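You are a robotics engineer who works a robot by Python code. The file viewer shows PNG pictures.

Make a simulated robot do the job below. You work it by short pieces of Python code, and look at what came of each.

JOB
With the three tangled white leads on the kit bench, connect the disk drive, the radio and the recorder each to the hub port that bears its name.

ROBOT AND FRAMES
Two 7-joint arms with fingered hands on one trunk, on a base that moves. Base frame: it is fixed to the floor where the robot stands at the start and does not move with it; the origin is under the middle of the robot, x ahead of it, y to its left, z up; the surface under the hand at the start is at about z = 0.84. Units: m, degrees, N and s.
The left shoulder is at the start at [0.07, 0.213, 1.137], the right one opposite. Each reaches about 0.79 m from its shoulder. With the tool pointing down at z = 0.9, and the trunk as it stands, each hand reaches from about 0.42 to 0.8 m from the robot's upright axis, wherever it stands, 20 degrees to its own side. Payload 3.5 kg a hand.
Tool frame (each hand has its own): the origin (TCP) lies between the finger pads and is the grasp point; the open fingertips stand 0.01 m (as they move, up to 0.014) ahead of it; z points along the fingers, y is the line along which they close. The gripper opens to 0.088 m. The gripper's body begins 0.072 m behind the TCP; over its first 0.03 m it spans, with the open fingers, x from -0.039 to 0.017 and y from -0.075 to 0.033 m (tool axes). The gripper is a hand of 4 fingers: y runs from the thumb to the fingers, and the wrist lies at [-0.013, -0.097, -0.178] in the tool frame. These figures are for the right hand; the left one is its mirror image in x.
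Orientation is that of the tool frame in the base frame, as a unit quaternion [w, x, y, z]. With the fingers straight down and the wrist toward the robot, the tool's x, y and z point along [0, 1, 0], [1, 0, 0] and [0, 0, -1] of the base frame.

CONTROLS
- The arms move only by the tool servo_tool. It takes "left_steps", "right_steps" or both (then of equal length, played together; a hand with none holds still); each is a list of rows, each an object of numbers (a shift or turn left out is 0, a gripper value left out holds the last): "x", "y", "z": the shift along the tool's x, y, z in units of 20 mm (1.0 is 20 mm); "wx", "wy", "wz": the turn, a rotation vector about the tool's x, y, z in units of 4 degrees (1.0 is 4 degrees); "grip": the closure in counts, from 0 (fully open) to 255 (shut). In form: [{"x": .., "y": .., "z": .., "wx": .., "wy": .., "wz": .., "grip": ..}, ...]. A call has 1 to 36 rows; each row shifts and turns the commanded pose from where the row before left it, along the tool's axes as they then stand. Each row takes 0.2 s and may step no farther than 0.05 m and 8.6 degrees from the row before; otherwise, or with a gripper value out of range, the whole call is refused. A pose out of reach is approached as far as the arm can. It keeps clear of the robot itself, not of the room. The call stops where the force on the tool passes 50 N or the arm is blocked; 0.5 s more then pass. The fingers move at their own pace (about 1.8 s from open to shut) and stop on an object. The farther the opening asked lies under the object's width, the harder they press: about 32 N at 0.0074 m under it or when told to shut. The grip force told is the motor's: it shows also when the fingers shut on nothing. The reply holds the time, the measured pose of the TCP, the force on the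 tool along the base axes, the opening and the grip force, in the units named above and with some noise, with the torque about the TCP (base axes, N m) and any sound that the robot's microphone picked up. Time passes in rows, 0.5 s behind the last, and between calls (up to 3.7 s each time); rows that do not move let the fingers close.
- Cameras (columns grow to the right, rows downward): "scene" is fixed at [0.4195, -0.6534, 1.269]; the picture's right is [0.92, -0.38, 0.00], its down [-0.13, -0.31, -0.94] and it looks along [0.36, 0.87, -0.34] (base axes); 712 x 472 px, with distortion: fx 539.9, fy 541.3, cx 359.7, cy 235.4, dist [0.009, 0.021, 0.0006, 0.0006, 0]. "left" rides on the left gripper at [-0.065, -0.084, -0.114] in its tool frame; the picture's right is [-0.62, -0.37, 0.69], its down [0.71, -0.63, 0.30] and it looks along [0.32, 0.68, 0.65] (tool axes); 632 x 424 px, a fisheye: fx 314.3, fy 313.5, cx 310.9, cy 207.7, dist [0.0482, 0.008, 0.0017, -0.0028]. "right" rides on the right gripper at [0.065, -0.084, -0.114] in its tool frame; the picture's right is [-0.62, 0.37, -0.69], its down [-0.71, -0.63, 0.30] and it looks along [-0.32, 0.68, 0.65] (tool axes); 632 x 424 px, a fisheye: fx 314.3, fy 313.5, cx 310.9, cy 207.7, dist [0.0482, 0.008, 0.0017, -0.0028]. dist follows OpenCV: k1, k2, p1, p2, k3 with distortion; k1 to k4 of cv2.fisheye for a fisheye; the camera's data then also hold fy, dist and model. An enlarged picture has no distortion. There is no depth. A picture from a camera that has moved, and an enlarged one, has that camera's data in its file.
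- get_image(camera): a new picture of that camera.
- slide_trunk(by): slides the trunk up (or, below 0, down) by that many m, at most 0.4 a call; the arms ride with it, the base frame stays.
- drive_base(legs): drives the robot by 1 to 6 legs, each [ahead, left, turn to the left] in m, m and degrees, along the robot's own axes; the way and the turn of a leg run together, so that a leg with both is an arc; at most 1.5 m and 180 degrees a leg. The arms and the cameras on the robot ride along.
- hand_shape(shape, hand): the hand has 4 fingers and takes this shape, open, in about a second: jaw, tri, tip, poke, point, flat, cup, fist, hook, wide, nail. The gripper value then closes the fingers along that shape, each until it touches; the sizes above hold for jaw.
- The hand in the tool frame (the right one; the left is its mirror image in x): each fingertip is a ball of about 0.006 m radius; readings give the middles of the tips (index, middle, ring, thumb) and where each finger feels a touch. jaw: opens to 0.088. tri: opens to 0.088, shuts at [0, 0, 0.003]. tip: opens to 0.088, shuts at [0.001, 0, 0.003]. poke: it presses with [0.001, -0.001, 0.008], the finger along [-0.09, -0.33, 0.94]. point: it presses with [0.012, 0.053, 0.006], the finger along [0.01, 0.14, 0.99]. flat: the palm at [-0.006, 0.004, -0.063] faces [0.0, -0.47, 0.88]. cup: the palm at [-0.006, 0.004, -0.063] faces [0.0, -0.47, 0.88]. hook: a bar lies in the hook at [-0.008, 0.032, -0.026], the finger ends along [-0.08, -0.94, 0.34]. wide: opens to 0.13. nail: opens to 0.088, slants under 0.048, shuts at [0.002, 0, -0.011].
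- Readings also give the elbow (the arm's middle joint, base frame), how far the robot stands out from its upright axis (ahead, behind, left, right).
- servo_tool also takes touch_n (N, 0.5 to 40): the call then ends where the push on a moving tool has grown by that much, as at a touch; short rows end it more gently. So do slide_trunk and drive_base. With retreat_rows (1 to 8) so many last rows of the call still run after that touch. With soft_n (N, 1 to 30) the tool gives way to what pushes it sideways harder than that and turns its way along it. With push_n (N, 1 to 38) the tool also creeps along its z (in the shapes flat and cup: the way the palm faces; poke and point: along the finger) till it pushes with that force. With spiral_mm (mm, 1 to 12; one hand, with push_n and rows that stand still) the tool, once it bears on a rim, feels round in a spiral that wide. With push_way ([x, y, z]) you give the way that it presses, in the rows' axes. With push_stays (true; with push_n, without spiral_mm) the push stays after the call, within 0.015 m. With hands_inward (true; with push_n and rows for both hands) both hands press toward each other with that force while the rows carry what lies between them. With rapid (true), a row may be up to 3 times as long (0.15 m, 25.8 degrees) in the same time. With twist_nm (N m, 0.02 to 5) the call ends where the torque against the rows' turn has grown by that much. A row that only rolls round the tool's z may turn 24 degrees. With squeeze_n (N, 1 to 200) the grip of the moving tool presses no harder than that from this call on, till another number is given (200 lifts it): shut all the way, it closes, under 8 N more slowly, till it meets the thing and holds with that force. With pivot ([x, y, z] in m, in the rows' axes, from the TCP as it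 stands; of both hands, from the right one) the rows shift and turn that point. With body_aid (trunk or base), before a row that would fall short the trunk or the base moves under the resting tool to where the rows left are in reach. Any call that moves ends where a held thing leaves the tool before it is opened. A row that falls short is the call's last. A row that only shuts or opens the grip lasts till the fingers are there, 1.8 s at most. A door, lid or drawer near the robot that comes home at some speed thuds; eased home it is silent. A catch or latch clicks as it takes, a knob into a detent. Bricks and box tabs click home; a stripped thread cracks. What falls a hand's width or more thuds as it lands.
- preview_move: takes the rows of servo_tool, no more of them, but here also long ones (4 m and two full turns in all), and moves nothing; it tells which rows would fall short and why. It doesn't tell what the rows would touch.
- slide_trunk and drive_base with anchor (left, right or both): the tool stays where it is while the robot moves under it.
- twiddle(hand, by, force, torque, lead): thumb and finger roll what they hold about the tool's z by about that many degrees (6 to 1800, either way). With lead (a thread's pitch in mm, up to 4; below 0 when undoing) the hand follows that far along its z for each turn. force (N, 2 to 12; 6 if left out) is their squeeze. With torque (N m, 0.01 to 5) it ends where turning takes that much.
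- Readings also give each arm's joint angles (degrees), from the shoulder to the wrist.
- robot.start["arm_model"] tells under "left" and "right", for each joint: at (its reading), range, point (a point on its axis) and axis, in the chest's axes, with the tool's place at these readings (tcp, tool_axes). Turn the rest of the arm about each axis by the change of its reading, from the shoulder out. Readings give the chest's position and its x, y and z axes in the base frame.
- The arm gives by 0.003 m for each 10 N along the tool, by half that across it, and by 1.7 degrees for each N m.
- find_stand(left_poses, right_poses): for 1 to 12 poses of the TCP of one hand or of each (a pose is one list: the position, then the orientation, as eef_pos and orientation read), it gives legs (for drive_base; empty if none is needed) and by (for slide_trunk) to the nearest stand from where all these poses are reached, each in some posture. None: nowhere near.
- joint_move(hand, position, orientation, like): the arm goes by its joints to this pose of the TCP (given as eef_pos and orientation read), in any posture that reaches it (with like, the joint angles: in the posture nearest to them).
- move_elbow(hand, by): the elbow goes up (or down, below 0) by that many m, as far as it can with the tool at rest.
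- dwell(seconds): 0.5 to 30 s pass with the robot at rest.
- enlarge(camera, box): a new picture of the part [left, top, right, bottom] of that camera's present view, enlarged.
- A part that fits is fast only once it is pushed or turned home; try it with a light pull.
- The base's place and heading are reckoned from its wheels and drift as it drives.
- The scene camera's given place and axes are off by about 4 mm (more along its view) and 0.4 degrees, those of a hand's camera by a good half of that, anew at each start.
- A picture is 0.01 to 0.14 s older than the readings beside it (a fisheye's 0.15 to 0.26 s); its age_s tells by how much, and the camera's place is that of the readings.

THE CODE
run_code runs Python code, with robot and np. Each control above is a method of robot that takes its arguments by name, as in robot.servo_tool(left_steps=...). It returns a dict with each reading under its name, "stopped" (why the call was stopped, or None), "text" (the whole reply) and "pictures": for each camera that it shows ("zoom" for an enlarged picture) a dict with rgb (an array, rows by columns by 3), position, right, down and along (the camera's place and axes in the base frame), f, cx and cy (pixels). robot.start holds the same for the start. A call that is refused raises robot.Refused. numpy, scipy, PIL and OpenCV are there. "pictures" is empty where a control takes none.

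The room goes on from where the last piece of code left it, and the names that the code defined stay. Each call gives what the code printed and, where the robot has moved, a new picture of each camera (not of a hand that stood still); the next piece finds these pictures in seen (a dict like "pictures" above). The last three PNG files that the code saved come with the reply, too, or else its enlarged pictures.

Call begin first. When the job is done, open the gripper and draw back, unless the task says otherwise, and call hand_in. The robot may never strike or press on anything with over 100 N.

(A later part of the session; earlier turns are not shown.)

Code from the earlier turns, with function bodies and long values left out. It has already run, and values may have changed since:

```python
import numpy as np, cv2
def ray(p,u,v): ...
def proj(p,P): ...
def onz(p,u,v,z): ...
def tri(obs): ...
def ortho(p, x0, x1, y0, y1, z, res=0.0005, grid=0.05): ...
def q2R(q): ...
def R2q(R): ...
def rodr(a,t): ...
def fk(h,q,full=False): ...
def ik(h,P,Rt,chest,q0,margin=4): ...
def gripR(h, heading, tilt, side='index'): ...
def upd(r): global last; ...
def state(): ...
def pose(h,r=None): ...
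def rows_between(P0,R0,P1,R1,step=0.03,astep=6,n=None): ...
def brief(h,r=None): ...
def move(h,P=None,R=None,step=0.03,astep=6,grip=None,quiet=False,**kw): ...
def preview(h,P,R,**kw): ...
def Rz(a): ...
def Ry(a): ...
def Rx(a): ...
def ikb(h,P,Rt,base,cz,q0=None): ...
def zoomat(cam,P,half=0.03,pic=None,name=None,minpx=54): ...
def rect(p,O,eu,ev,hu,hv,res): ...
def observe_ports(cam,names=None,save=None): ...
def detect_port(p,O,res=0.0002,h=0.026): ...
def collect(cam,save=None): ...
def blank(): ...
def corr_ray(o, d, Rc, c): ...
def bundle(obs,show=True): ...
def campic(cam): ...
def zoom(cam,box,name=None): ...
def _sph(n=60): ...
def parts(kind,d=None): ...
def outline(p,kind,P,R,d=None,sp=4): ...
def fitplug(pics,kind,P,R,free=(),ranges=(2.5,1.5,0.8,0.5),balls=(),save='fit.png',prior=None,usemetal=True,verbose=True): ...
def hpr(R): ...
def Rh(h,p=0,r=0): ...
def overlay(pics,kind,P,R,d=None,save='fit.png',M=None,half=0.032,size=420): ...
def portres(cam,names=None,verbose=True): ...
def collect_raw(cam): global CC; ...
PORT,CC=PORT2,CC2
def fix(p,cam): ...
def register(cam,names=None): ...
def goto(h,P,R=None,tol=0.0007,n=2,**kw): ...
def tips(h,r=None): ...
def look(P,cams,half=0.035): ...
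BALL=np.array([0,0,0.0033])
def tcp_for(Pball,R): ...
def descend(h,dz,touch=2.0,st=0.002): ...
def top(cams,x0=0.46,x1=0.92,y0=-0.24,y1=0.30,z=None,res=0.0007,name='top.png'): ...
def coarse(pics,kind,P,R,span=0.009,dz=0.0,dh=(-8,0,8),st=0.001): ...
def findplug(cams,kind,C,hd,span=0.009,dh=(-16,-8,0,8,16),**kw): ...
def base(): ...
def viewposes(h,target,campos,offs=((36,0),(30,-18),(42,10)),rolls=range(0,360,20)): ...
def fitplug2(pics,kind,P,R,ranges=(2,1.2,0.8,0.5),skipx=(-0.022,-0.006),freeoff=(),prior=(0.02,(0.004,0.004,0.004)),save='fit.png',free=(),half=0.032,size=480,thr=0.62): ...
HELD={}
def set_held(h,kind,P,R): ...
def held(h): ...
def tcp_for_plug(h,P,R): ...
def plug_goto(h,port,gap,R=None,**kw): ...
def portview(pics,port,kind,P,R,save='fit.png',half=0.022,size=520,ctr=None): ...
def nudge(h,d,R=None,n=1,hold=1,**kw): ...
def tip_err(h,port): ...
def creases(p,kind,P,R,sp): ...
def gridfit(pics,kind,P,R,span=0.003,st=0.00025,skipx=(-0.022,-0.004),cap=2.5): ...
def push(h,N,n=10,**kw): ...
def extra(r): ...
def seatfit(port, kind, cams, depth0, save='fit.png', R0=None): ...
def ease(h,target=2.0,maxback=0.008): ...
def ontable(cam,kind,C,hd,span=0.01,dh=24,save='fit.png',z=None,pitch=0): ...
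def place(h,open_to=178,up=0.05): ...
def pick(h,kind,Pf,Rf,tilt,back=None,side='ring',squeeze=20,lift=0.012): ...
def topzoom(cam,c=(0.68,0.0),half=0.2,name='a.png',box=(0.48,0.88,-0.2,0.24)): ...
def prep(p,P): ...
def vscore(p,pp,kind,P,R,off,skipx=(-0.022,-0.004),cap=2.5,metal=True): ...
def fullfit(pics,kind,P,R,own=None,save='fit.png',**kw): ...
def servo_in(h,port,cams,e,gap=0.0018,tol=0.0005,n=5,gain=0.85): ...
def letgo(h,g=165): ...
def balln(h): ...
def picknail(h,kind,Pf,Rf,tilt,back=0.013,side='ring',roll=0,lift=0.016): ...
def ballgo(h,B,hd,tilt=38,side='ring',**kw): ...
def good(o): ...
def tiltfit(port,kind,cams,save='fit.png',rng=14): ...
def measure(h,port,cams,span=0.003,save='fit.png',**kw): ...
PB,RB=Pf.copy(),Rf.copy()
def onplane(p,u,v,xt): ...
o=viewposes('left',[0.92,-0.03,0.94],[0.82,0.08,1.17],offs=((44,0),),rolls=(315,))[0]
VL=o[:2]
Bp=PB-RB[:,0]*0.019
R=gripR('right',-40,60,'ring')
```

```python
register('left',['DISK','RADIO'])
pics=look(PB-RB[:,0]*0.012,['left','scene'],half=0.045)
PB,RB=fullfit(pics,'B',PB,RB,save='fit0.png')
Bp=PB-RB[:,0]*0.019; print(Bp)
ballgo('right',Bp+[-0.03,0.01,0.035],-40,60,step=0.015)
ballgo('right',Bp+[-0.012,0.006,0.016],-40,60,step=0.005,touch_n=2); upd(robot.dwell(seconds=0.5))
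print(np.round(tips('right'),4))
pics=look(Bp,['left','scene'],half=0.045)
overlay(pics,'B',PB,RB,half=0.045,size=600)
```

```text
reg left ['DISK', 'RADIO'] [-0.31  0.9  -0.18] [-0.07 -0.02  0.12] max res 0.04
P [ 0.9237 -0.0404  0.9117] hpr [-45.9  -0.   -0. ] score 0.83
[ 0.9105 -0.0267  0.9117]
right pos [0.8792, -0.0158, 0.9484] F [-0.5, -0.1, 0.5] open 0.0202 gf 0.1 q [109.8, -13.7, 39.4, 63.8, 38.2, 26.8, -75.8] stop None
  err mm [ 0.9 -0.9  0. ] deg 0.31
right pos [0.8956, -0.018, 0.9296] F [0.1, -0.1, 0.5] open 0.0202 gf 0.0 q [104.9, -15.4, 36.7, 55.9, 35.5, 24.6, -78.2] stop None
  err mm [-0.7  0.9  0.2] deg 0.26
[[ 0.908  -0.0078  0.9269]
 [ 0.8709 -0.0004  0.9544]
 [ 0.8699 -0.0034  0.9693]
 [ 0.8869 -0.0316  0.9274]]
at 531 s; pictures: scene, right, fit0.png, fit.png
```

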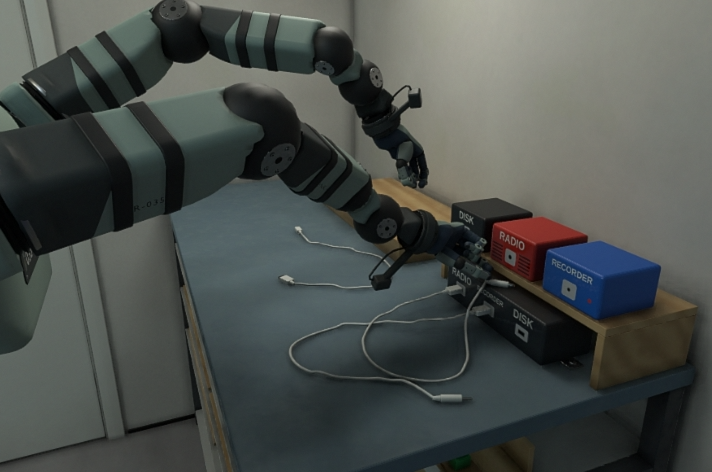

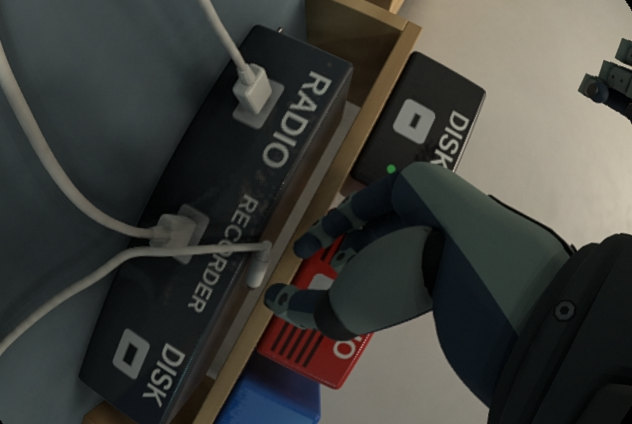

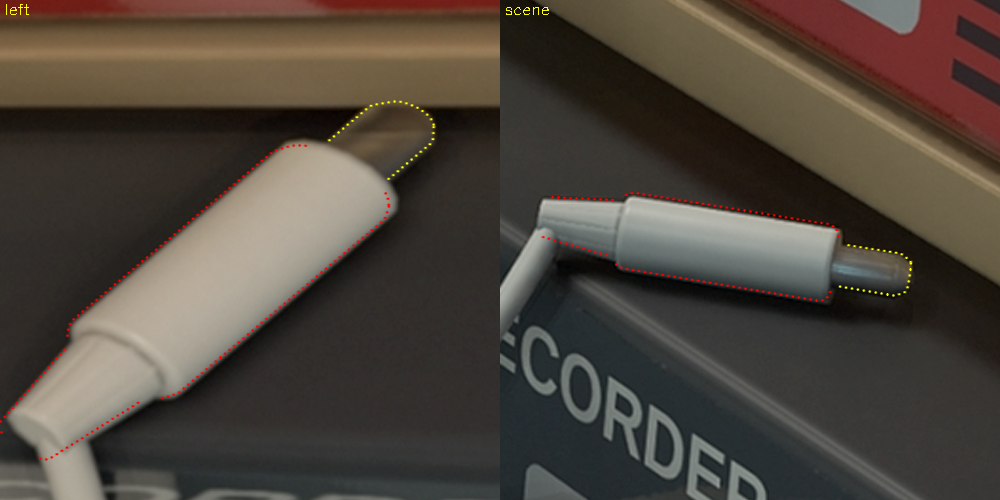

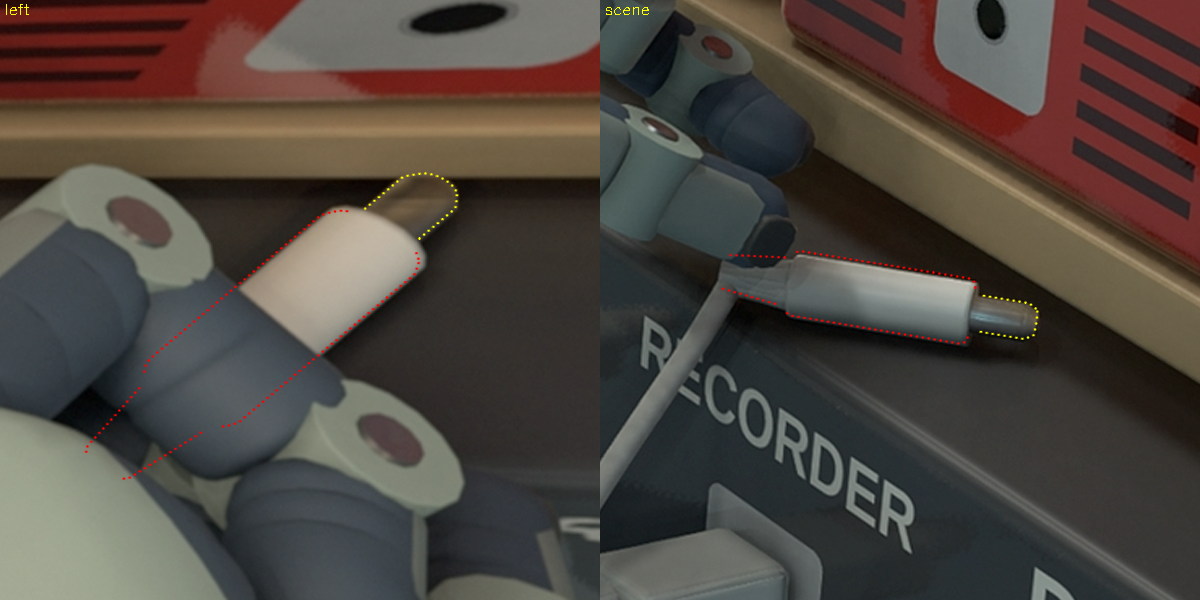

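```python
r=ballgo('right',Bp+[-0.002,0.001,0.008],-42,60,step=0.003,touch_n=2)
if not r['stopped']:
    r=ballgo('right',Bp+[0,0,0.005],-42,60,step=0.002,touch_n=2)
if not r['stopped']:
    r=descend('right',0.007,touch=1.5,st=0.001)
upd(robot.dwell(seconds=0.5)); print(last.get('right_touch'),last['right_mean force']); print(np.round(tips('right'),4))
pics=look(Bp,['left','scene','right'],half=0.045)
overlay(pics,'B',PB,RB,half=0.035,size=520)
```

```text
right pos [0.9065, -0.0224, 0.9232] F [0.2, -0.8, -0.6] open 0.0202 gf 0.0 q [101.9, -16.4, 35.8, 49.9, 35.4, 22.6, -79.1] stop None
  err mm [0.1 1.4 1.8] deg 0.28
right pos [0.9085, -0.0263, 0.9181] F [0.1, -0.2, 0.5] open 0.0202 gf 0.1 q [101.1, -16.3, 35.2, 49.3, 34.6, 22.7, -79.3] stop None
  err mm [ 0.1 -1.5 -0.3] deg 0.32
right pos [0.9093, -0.0266, 0.9141] F [0.6, -0.1, 0.5] open 0.0205 gf 0.1 q [100.3, -16.5, 34.7, 48.5, 34.2, 22.8, -79.4] stop stopped in row 8 (right hand): the force on the tool changed by as much as was asked; the commanded pose now lies on the row's line, as far along as the tool got
[[0.0027, 0.0168, 0.0091], None, None, [0.0035, -0.0187, 0.009]] [-0.22, -0.04, 1.21]
[[ 0.9212 -0.0163  0.9128]
 [ 0.8844 -0.0083  0.9404]
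 [ 0.8832 -0.0113  0.9552]
 [ 0.8996 -0.0407  0.9136]]
at 536 s; pictures: scene, right, fit.png
```

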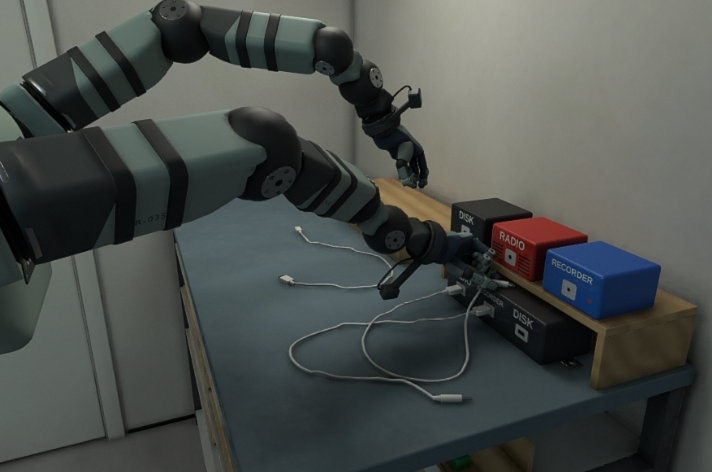

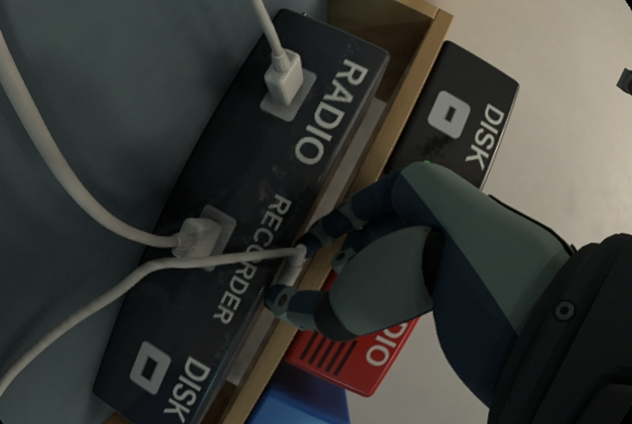

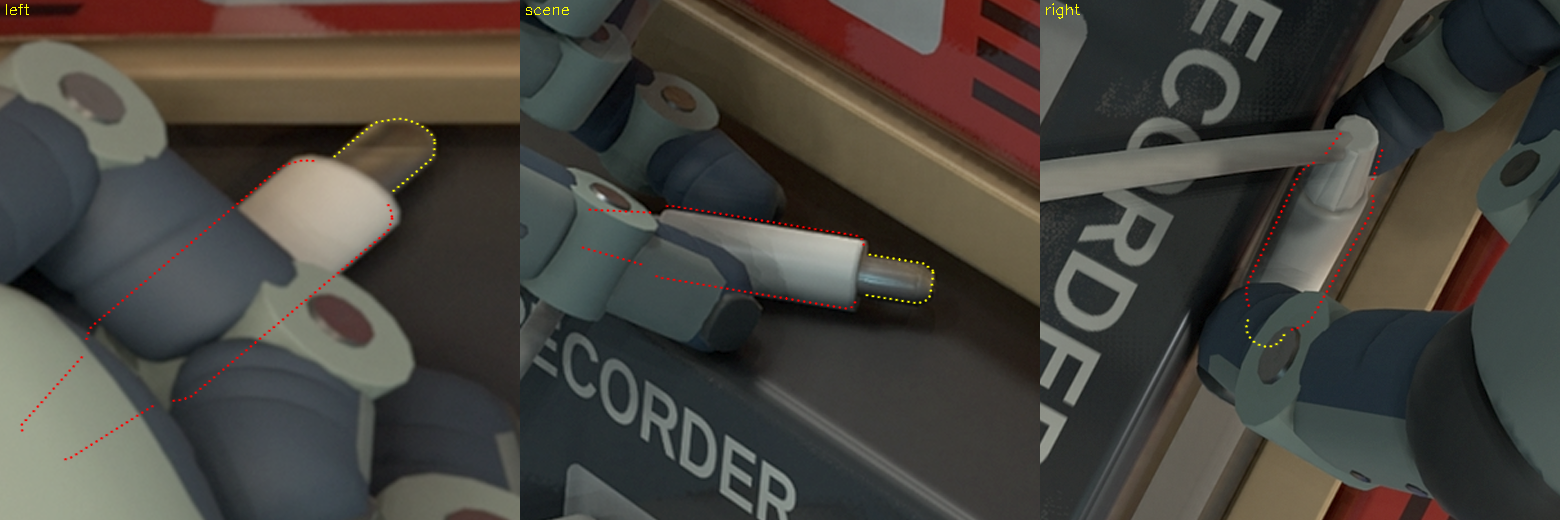

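```python
h='right'; P,R=pose(h); dn=[float(a) for a in R.T@np.array([0,0,-1.])]
r=upd(robot.servo_tool(right_steps=[{},{'grip':255},{},{},{}],squeeze_n=5,push_n=2,push_way=dn)); brief(h); extra(r); print(r.get(h+'_touch'),np.round(tips(h)[[0,3]],4),r['right_fingertips'])
set_held(h,'B',PB,RB)
P,R=pose(h); move(h,P+[0,0,0.004],step=0.002); extra(last); print(last.get(h+'_touch'))
if last['right_opening']>0.004 and not last['stopped']:
    move(h,P+[-0.008,0.002,0.005],step=0.004); extra(last); upd(robot.dwell(seconds=0.5)); print(last.get(h+'_touch'),last['right_opening'],last['right_fingertips'])
pics=look(held(h)[0]-RB[:,0]*0.012,['left','scene','right'],half=0.045)
overlay(pics,'B',*held(h),half=0.035,size=520)
```

```text
right pos [0.9096, -0.0259, 0.9138] F [1.1, 0.8, 3.2] open 0.0037 gf 4.7 q [100.3, -16.5, 34.7, 48.5, 34.2, 22.9, -79.3] stop None
[[0.0022, 0.0065, 0.0064], None, None, [0.0011, -0.0048, 0.0032]] [[ 0.9163 -0.0214  0.9106]
 [ 0.9056 -0.0339  0.9124]] [[0.0018, 0.0078, 0.0033], [-0.0072, -0.003, -0.0413], [-0.0206, -0.0061, -0.0482], [0.0, -0.0086, 0.0027]]
right pos [0.9089, -0.0265, 0.9166] F [-0.5, 0.6, -0.1] open 0.0 gf 2.6 q [101.1, -16.2, 34.9, 49.6, 34.4, 22.9, -79.0] stop None
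  err mm [-0.7 -0.6 -1.2] deg 0.3
[[0.0007, 0.0033, 0.0036], None, None, [0.0009, -0.0045, 0.0042]]
at 538 s; pictures: scene, right, fit.png
```

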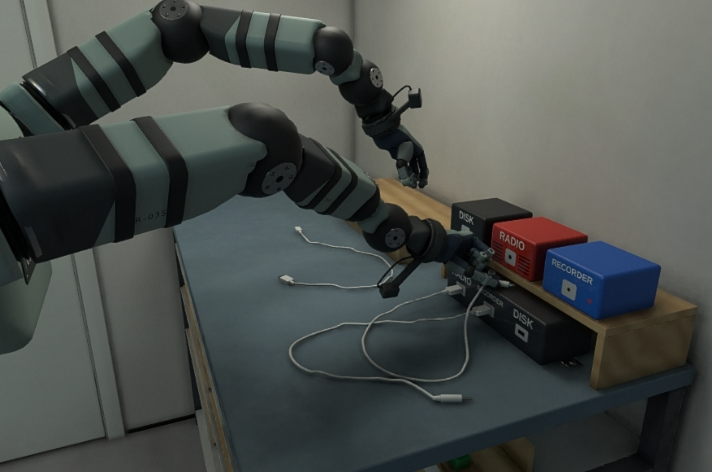

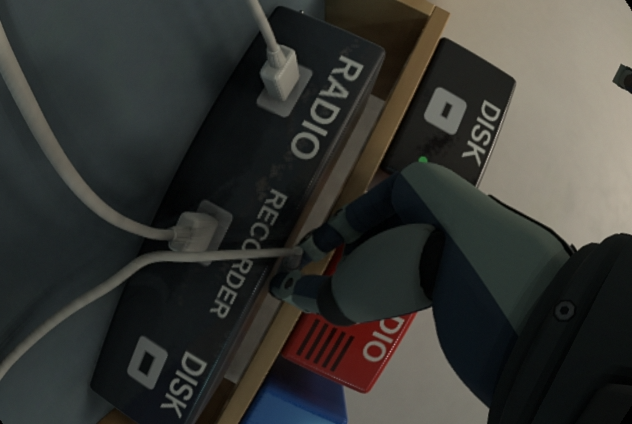

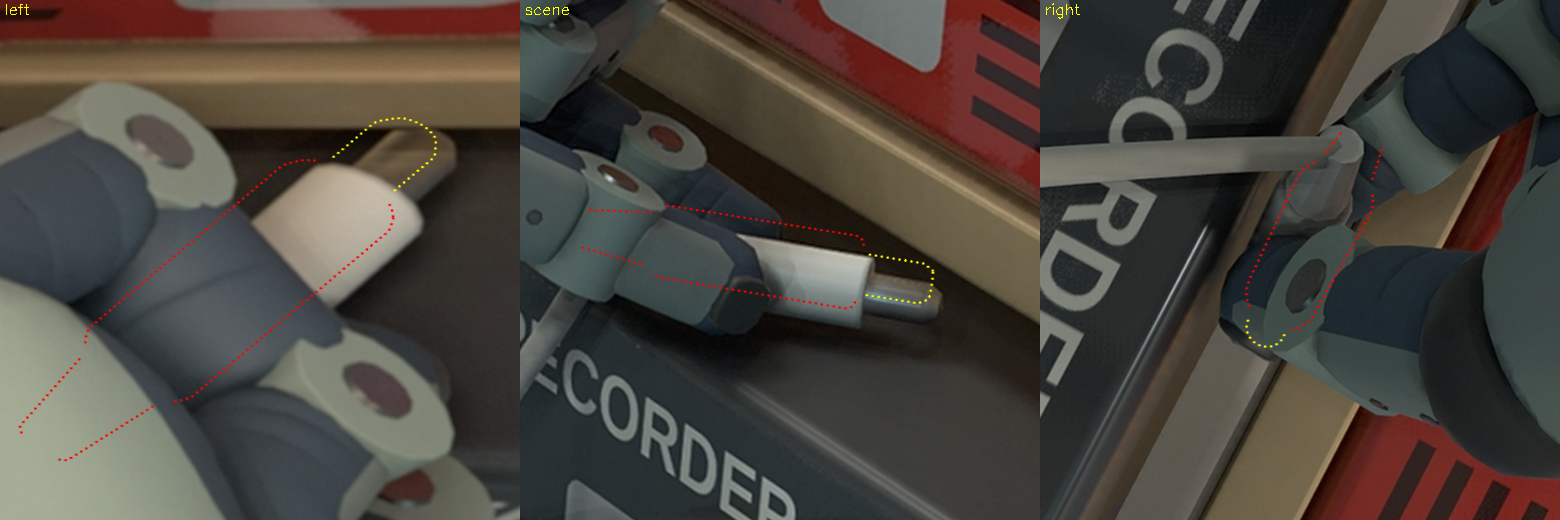

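```python
upd(robot.dwell(seconds=0.5)); brief('right'); print(last.get('right_touch'),last['right_fingertips']); print(np.round(tips('right')[[0,3]],4))
pics=look(held(h)[0]-RB[:,0]*0.012,['left','scene','right'],half=0.04)
P,R=held(h); P,R=fullfit(pics[:2],'B',P,R,skipx=(-1,-0.012))
overlay(pics,'B',P,R,half=0.03,size=520)
Pt,Rt=pose(h); print('plug pt 19 mm back in tool',np.round(Rt.T@(P-R[:,0]*0.019-Pt),4))
```

```text
right pos [0.909, -0.0264, 0.9167] F [-0.5, 0.0, -0.5] open 0.0 gf 3.1 q [101.1, -16.2, 34.9, 49.6, 34.4, 22.9, -79.0] stop None
[[0.0021, 0.0034, 0.0039], None, None, [0.0011, -0.0056, 0.0048]] [[0.0013, 0.0081, 0.005], [-0.0071, -0.0033, -0.0448], [-0.0211, -0.0044, -0.0521], [0.0002, -0.0098, 0.0032]]
[[ 0.9171 -0.0228  0.9131]
 [ 0.9044 -0.0355  0.9149]]
P [ 0.9227 -0.0433  0.9133] hpr [-45.2  -0.8  -0.3] score 0.67
plug pt 19 mm back in tool [ 0.0014 -0.0023  0.0037]
at 539 s; pictures: scene, fit.png
```

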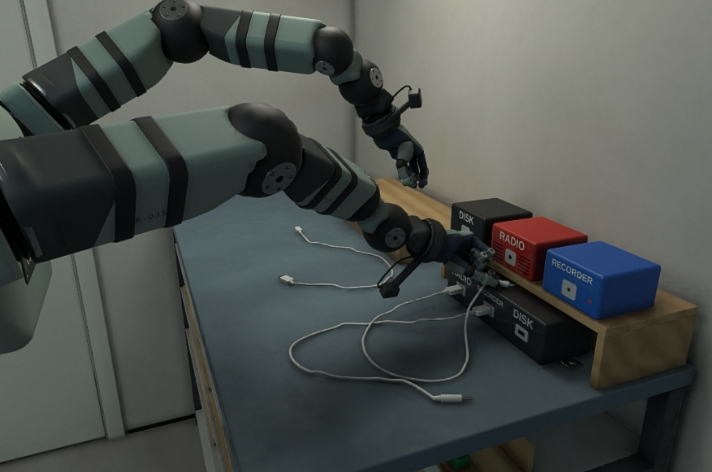

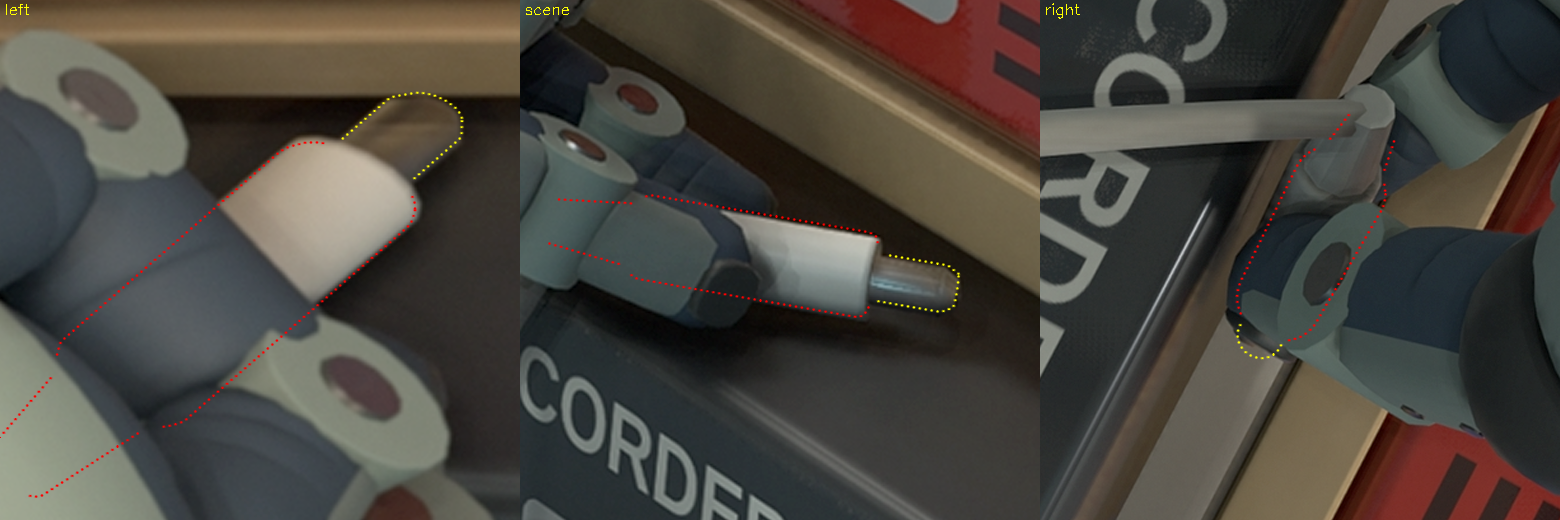

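```python
set_held(h,'B',P,R)
Pt,Rt=pose(h); r=move(h,Pt+[-0.018,0.0,0.006],step=0.004); extra(r); print(r.get('right_touch'))
if not r['stopped']:
    r=ballgo(h,[0.886,-0.030,0.953],-25,60,step=0.006,astep=3); print(r.get('right_touch'))
if not r['stopped']:
    r=ballgo(h,[0.890,-0.030,0.954],3,60,step=0.006,astep=4); upd(robot.dwell(seconds=0.5)); print(last.get('right_touch'),last['right_fingertips'])
P,R=held(h); pics=look(P,['left','scene','right'],half=0.04)
P,R=fullfit(pics[:2],'B',P,R,skipx=(-1,-0.012)); set_held(h,'B',P,R)
portview(pics,'RADIO','B',P,R,half=0.035,ctr=P)
Pt,Rt=pose(h); print('plug pt 19 mm back in tool',np.round(Rt.T@(P-R[:,0]*0.019-Pt),4),np.round(tip_err(h,'RADIO')*1000,1))
```

```text
right pos [0.889, -0.0268, 0.9232] F [-0.6, 0.3, -0.7] open 0.0 gf 2.4 q [105.0, -15.0, 36.5, 58.1, 37.1, 26.3, -75.4] stop None
  err mm [-2.  -0.4  0.5] deg 0.0
[[0.0011, 0.0044, 0.0041], None, None, [0.0004, -0.0045, 0.0042]]
right pos [0.8833, -0.0281, 0.9531] F [0.2, -0.5, -0.3] open 0.0 gf 2.9 q [116.0, -6.5, 29.3, 75.8, 13.4, 26.6, -85.6] stop None
  err mm [-0.1  0.7 -1.6] deg 0.34
[[0.0015, 0.0041, 0.0037], None, None, [0.0011, -0.0054, 0.0044]]
right pos [0.8869, -0.0306, 0.9571] F [0.3, 0.4, 0.0] open 0.0 gf 2.4 q [112.8, 2.7, 17.3, 69.8, -26.7, 7.5, -109.2] stop None
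  err mm [-0.2 -0.5  1.4] deg 0.34
[[0.0006, 0.0044, 0.004], None, None, [0.0014, -0.0043, 0.0035]] [[0.0013, 0.0081, 0.005], [-0.0071, -0.0033, -0.0448], [-0.0211, -0.0044, -0.0521], [0.0001, -0.0091, 0.0029]]
P [ 0.91   -0.0313  0.9525] hpr [-2.  -0.4 -0.1] score 0.53
plug pt 19 mm back in tool [0.0018 0.0001 0.0056] [-10.5  -0.2  -0.6]
at 544 s; pictures: scene, right, fit.png
```

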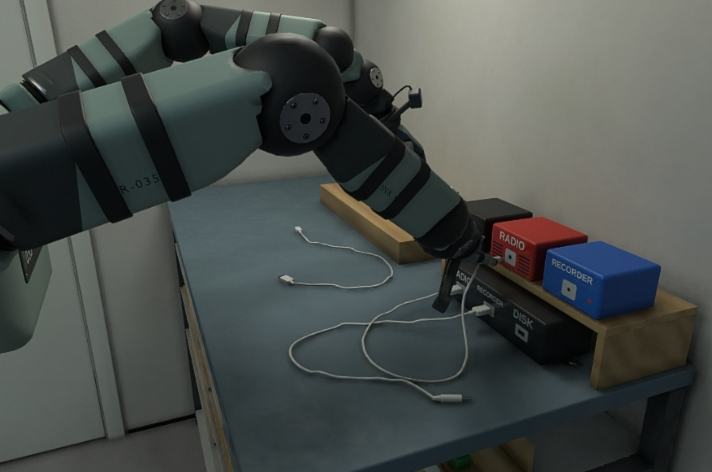

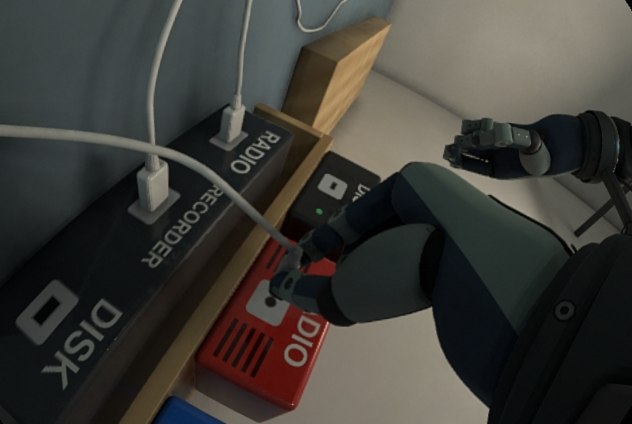

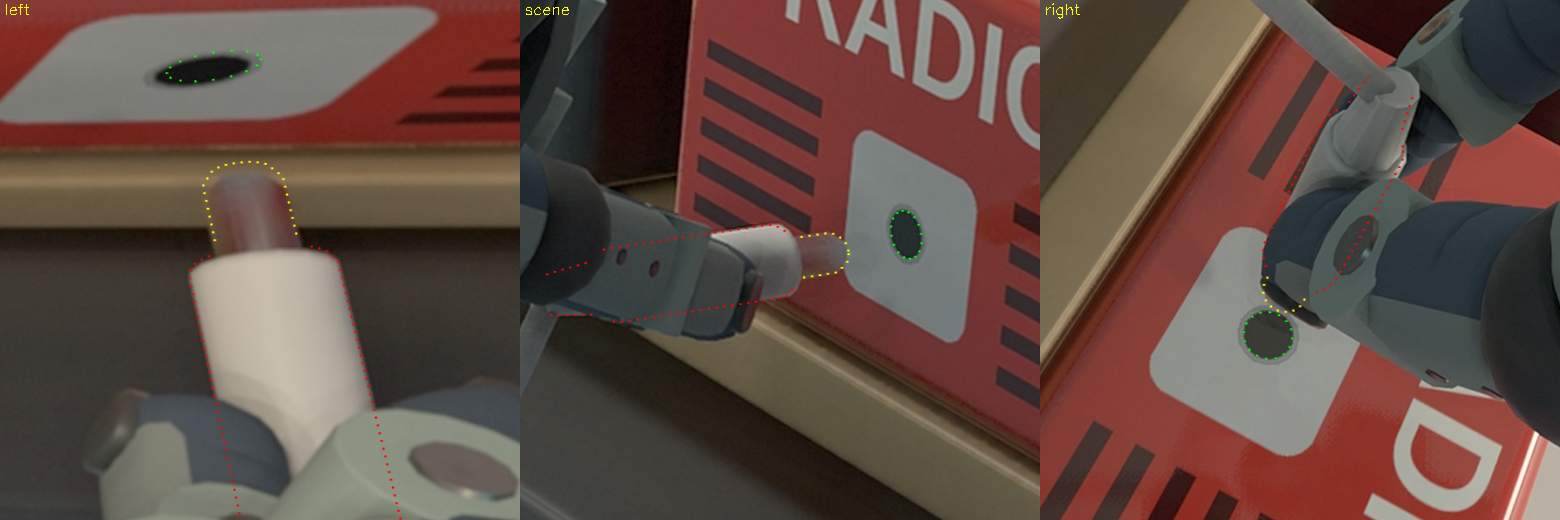

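```python
def meas2(h,port,viewer,names,span=0.002,skipx=(-1,-0.012),save='fit.png'):
    register(viewer,names); k=HELD[h][0]; P,R=held(h)
    pics=look(P+[0.003,0,0],[viewer,'scene'],half=0.04)
    P,s=gridfit(pics,k,P,R,span=span,skipx=skipx); P,s=gridfit(pics,k,P,R,span=0.0004,st=0.0001,skipx=skipx); set_held(h,k,P,R)
    if save: portview(pics,port,k,P,R,save=save,size=640)
    e=tip_err(h,port); print('  tip err mm',np.round(e*1000,2),'hpr',np.round(hpr(R),1),'score',round(s,2)); return e
e=meas2(h,'RADIO','left',['RADIO','DISK'],save=None)
plug_goto(h,'RADIO',0.0045,step=0.004,n=0); upd(robot.dwell(seconds=0.5))
e=meas2(h,'RADIO','left',['RADIO','DISK']); print(last.get('right_touch'))
```

```text
reg left ['RADIO', 'DISK'] [ 0.15  0.67 -0.38] [-0.06  0.05  0.07] max res 0.02
  tip err mm [-11.09  -0.97  -0.39] hpr [-2.  -0.4 -0.1] score 0.54
right pos [0.894, -0.0315, 0.9573] F [-0.2, 0.3, 0.3] open 0.0 gf 2.8 q [110.9, 3.1, 16.9, 65.7, -29.1, 4.2, -109.7] stop None
  err mm [ 0.4 -0.5  0.1] deg 0.21
reg left ['DISK'] [ 0.3   0.7  -0.06] [-0.08  0.04  0.03] max res 0.02
  tip err mm [-3.41 -0.84  0.19] hpr [ 0.2 -0.3  0.1] score 0.45
[[0.0012, 0.0034, 0.004], None, None, [0.0007, -0.0044, 0.0046]]
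at 546 s; pictures: scene, right, fit.png
```

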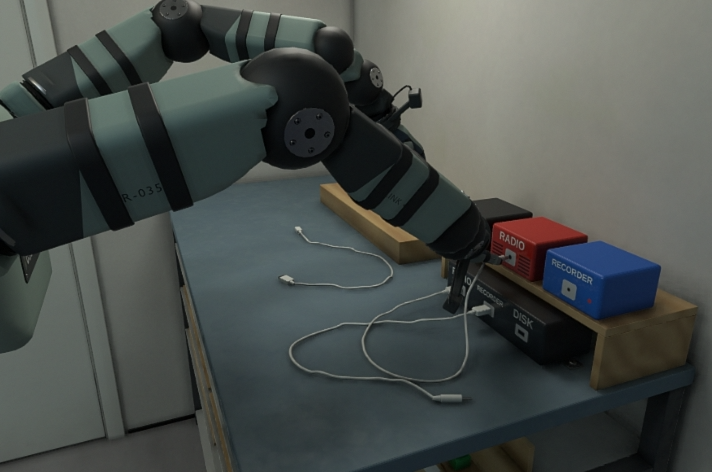

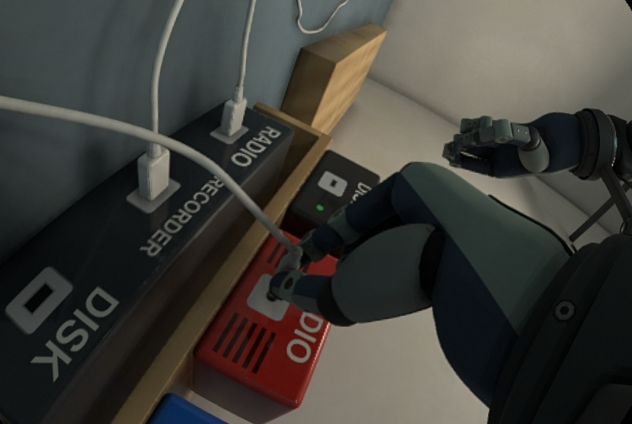

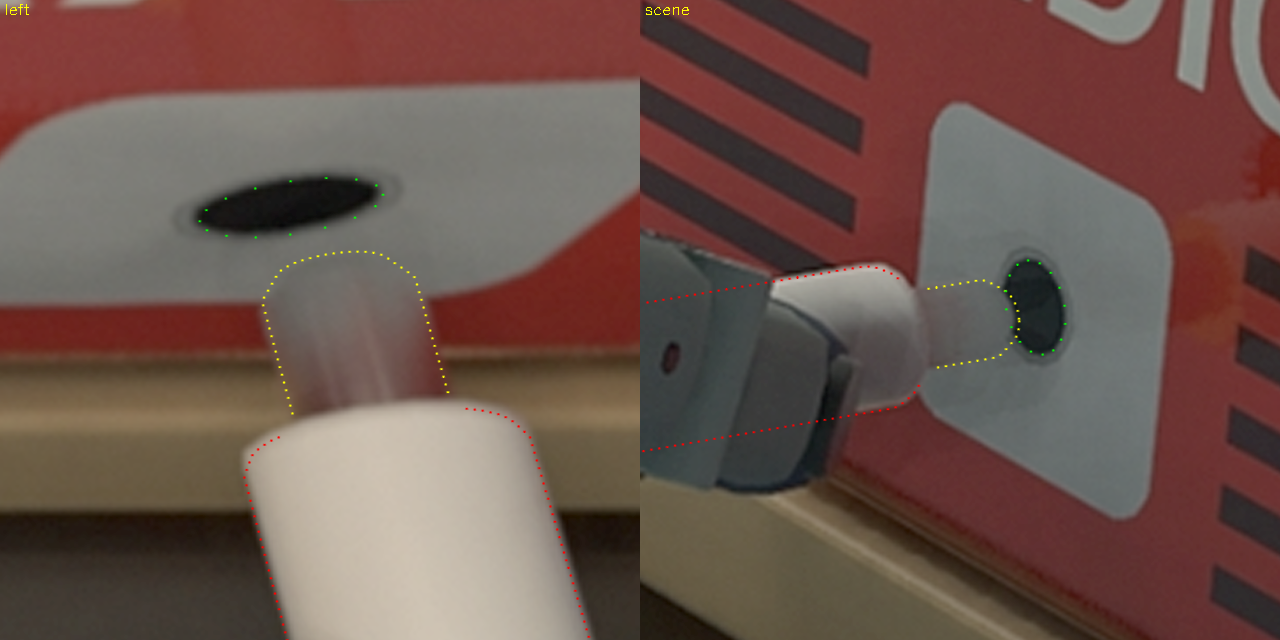

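```python
for i in range(4):
    if max(abs(e[1]),abs(e[2]))<0.00045 and e[0]>-0.003: break
    nudge(h,[np.clip((-0.0018-e[0])*0.6,-0.001,0.002),-e[1]*0.85,-e[2]*0.85],hold=2); upd(robot.dwell(seconds=0.5))
    e=meas2(h,'RADIO','left',['RADIO','DISK']); print(last.get('right_touch'))
```

```text
moved mm [ 0.5  1.2 -1.5] asked [ 1.   0.7 -0.2] F [0.1, 0.4, 0.0] chest z 1.1357 
reg left ['DISK'] [ 0.3   0.62 -0.06] [-0.07  0.04  0.03] max res 0.02
  tip err mm [-2.51  0.86  0.19] hpr [ 0.2 -0.3  0.1] score 0.45
[[0.0006, 0.0035, 0.004], None, None, [0.0008, -0.0054, 0.0033]]
  moved mm [ 2.4 -0.3  1.2] asked [ 0.4 -0.7 -0.2] F [-0.2, -0.1, 0.2] chest z 1.1357 
reg left ['DISK'] [ 0.29  0.6  -0.06] [-0.07  0.04  0.02] max res 0.02
  tip err mm [-1.91  0.01  0.14] hpr [ 0.2 -0.3  0.1] score 0.45
[[0.0018, 0.004, 0.0035], None, None, [0.0011, -0.0052, 0.0046]]
at 548 s; pictures: scene, fit.png
```

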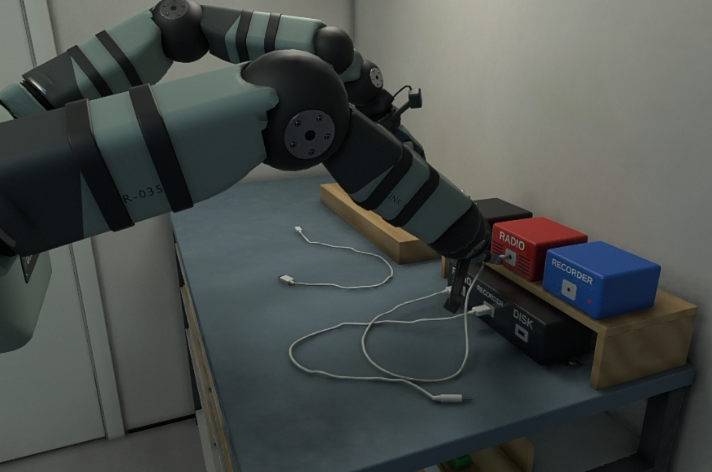

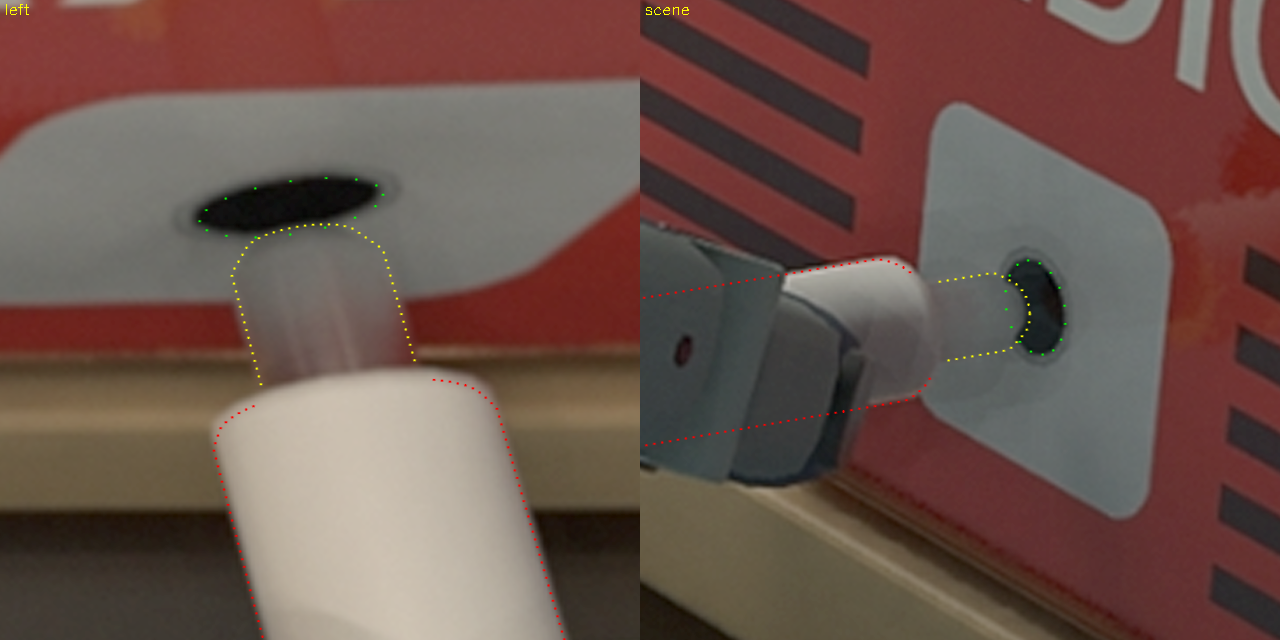

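```python
nudge(h,[0.008,0,0],n=8,touch_n=2,squeeze_n=8); upd(robot.dwell(seconds=0.5)); brief(h); print(last.get('right_touch'),last['right_fingertips'],last['right_mean force'])
register('left',['DISK']); P,R=held(h); pics=look(P,['left','scene'],half=0.04)
P,R=fullfit(pics,'B',P,R,skipx=(-1,-0.012),metal=False,save=None); set_held(h,'B',P,R); print(np.round(tip_err(h,'RADIO')*1000,1))
portview(pics,'RADIO','B',P,R,size=640)
```

```text
moved mm [ 3.4 -1.3 -0.7] asked [8. 0. 0.] F [-0.4, 0.5, 0.6] chest z 1.1357 stopped in row 7 (right hand): the force on the tool changed by as much as was asked; the commanded pose now lies on the row's line, as far along as the tool got
right pos [0.9005, -0.031, 0.9571] F [-0.6, -0.6, 1.3] open 0.0 gf 3.7 q [109.7, 2.7, 17.0, 63.1, -29.0, 2.9, -109.1] stop None
[[0.0017, 0.004, 0.0052], None, None, [0.0013, -0.0058, 0.0042]] [[0.0009, 0.0077, 0.005], [-0.007, -0.0028, -0.0457], [-0.0212, -0.0042, -0.0531], [0.0001, -0.0091, 0.0029]] [-0.49, 0.06, 0.41]
reg left ['DISK'] [ 0.37  0.62 -0.09] [-0.07  0.05  0.03] max res 0.02
P [ 0.9224 -0.031   0.953 ] hpr [3.2 1.3 0.1] score 0.54
[1.9 0.9 0.2]
at 551 s; pictures: scene, right, fit.png
```

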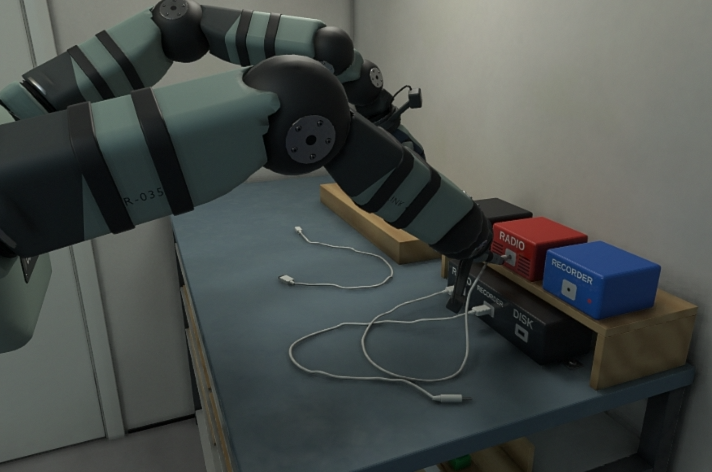

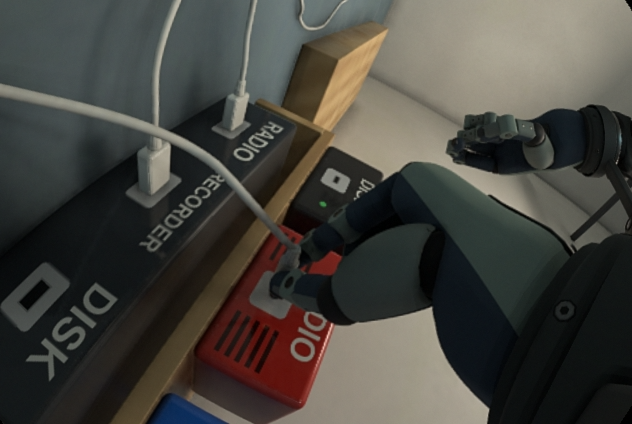

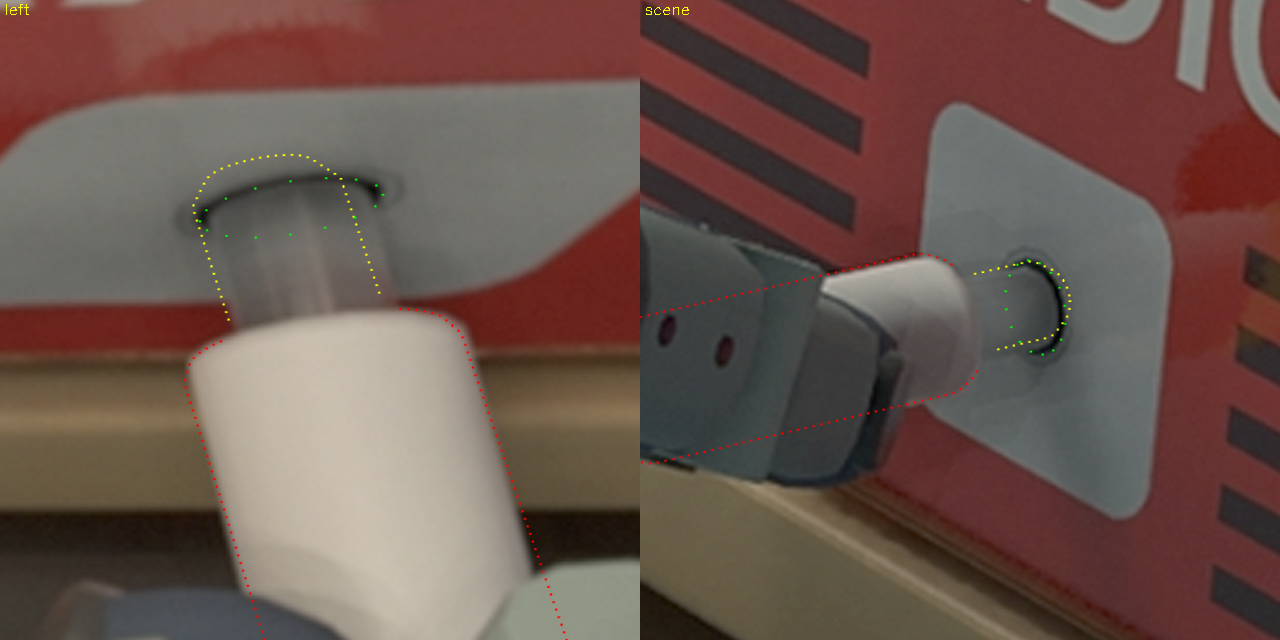

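```python
upd(robot.servo_tool(right_steps=[{'grip':255},{}],squeeze_n=18)); brief(h); print(last.get('right_touch'),last['right_fingertips'])
push(h,6,n=6); print(last.get('right_touch'),last['right_fingertips'])
pics=look(PORT['RADIO']-[0.008,0,0],['left','scene'],half=0.04)
portview(pics,'RADIO','B',None,None,size=640,half=0.03,ctr=PORT['RADIO']-[0.012,0,0])
```

```text
right pos [0.9005, -0.0307, 0.957] F [1.3, -0.6, 0.2] open 0.0 gf 7.9 q [109.8, 2.7, 17.0, 63.2, -28.9, 3.0, -109.0] stop None
[[0.0035, 0.0035, 0.0037], None, None, [0.0021, -0.0048, 0.0047]] [[0.0026, 0.0071, 0.0037], [-0.0071, -0.0017, -0.0496], [-0.0209, -0.0038, -0.0549], [-0.0009, -0.0079, 0.0035]]
  moved mm [ 7.3  0.8 -1. ]
right pos [0.9078, -0.0299, 0.956] F [0.3, 0.0, -0.6] open 0.0 gf 18.2 q [108.2, 2.3, 17.3, 59.5, -28.9, 1.1, -108.2] stop None
None [[0.0009, 0.0038, 0.0026], [-0.0071, -0.0017, -0.0496], [-0.0211, -0.0029, -0.0546], [0.0035, -0.0015, 0.0004]]
at 554 s; pictures: scene, right, fit.png
```

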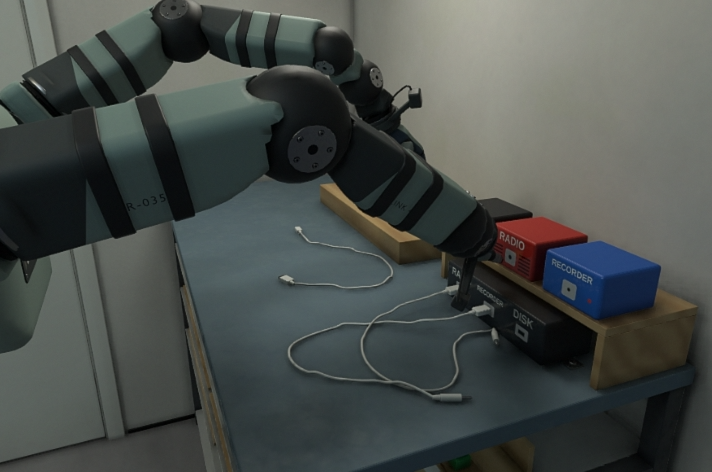

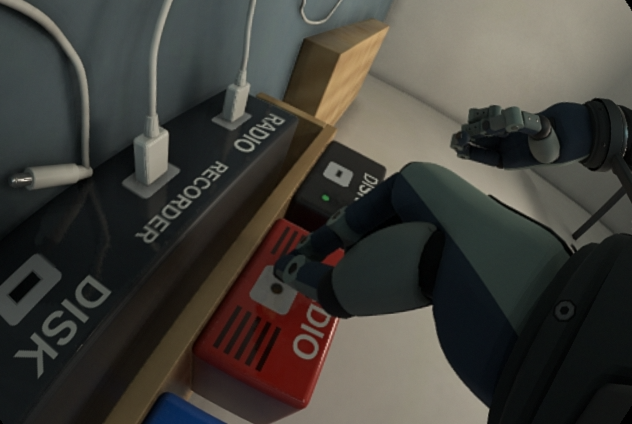

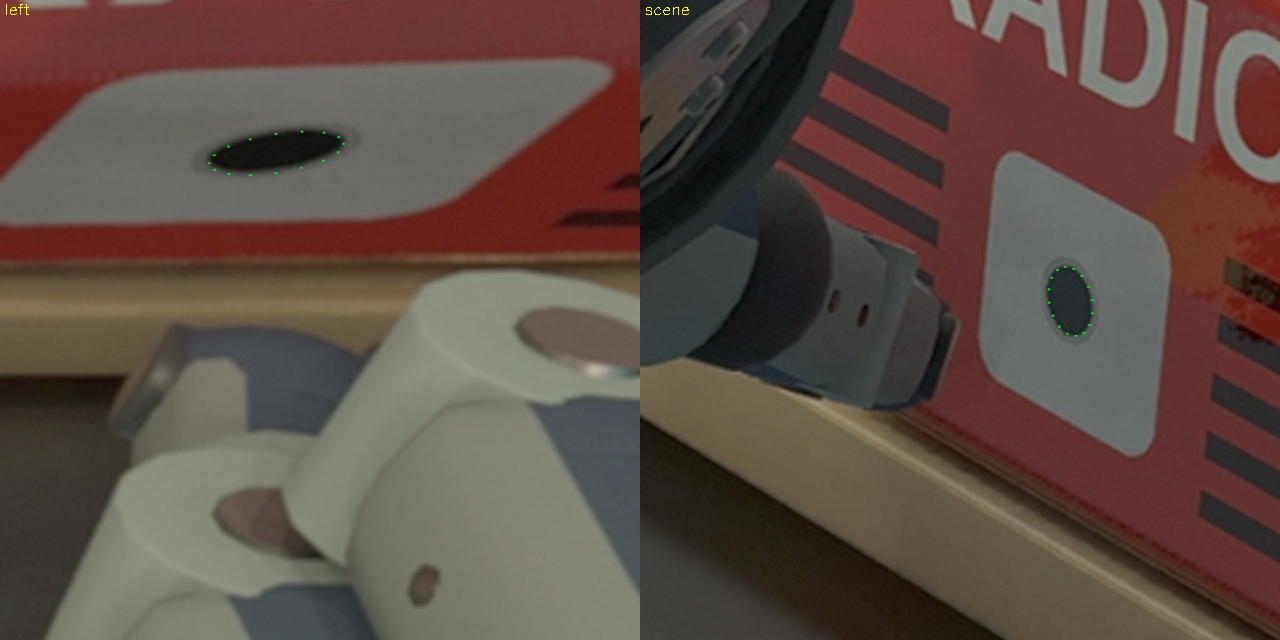

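```python
print([l for l in last['text'].split('\n') if 'heard' in l or 'sound' in l or 'left the' in l], last['stopped'])
upd(robot.servo_tool(right_steps=[{'grip':197},{}],squeeze_n=5)); extra(last)
ballgo('right',[0.83,-0.06,1.02],0,50,step=0.015); upd(robot.dwell(seconds=0.6))
pics=look([0.85,-0.09,0.85],['right','scene'],half=0.09)
```

```text
[] None
right pos [0.8264, -0.0614, 1.0214] F [0.3, 0.0, -0.9] open 0.0207 gf 0.0 q [132.9, 6.5, 15.6, 89.6, -22.0, 1.7, -99.7] stop None
  err mm [-1.1 -1.4 -0.7] deg 0.35
at 558 s; pictures: scene, right, 1218_zoom.png, 1220_zoom.png
```

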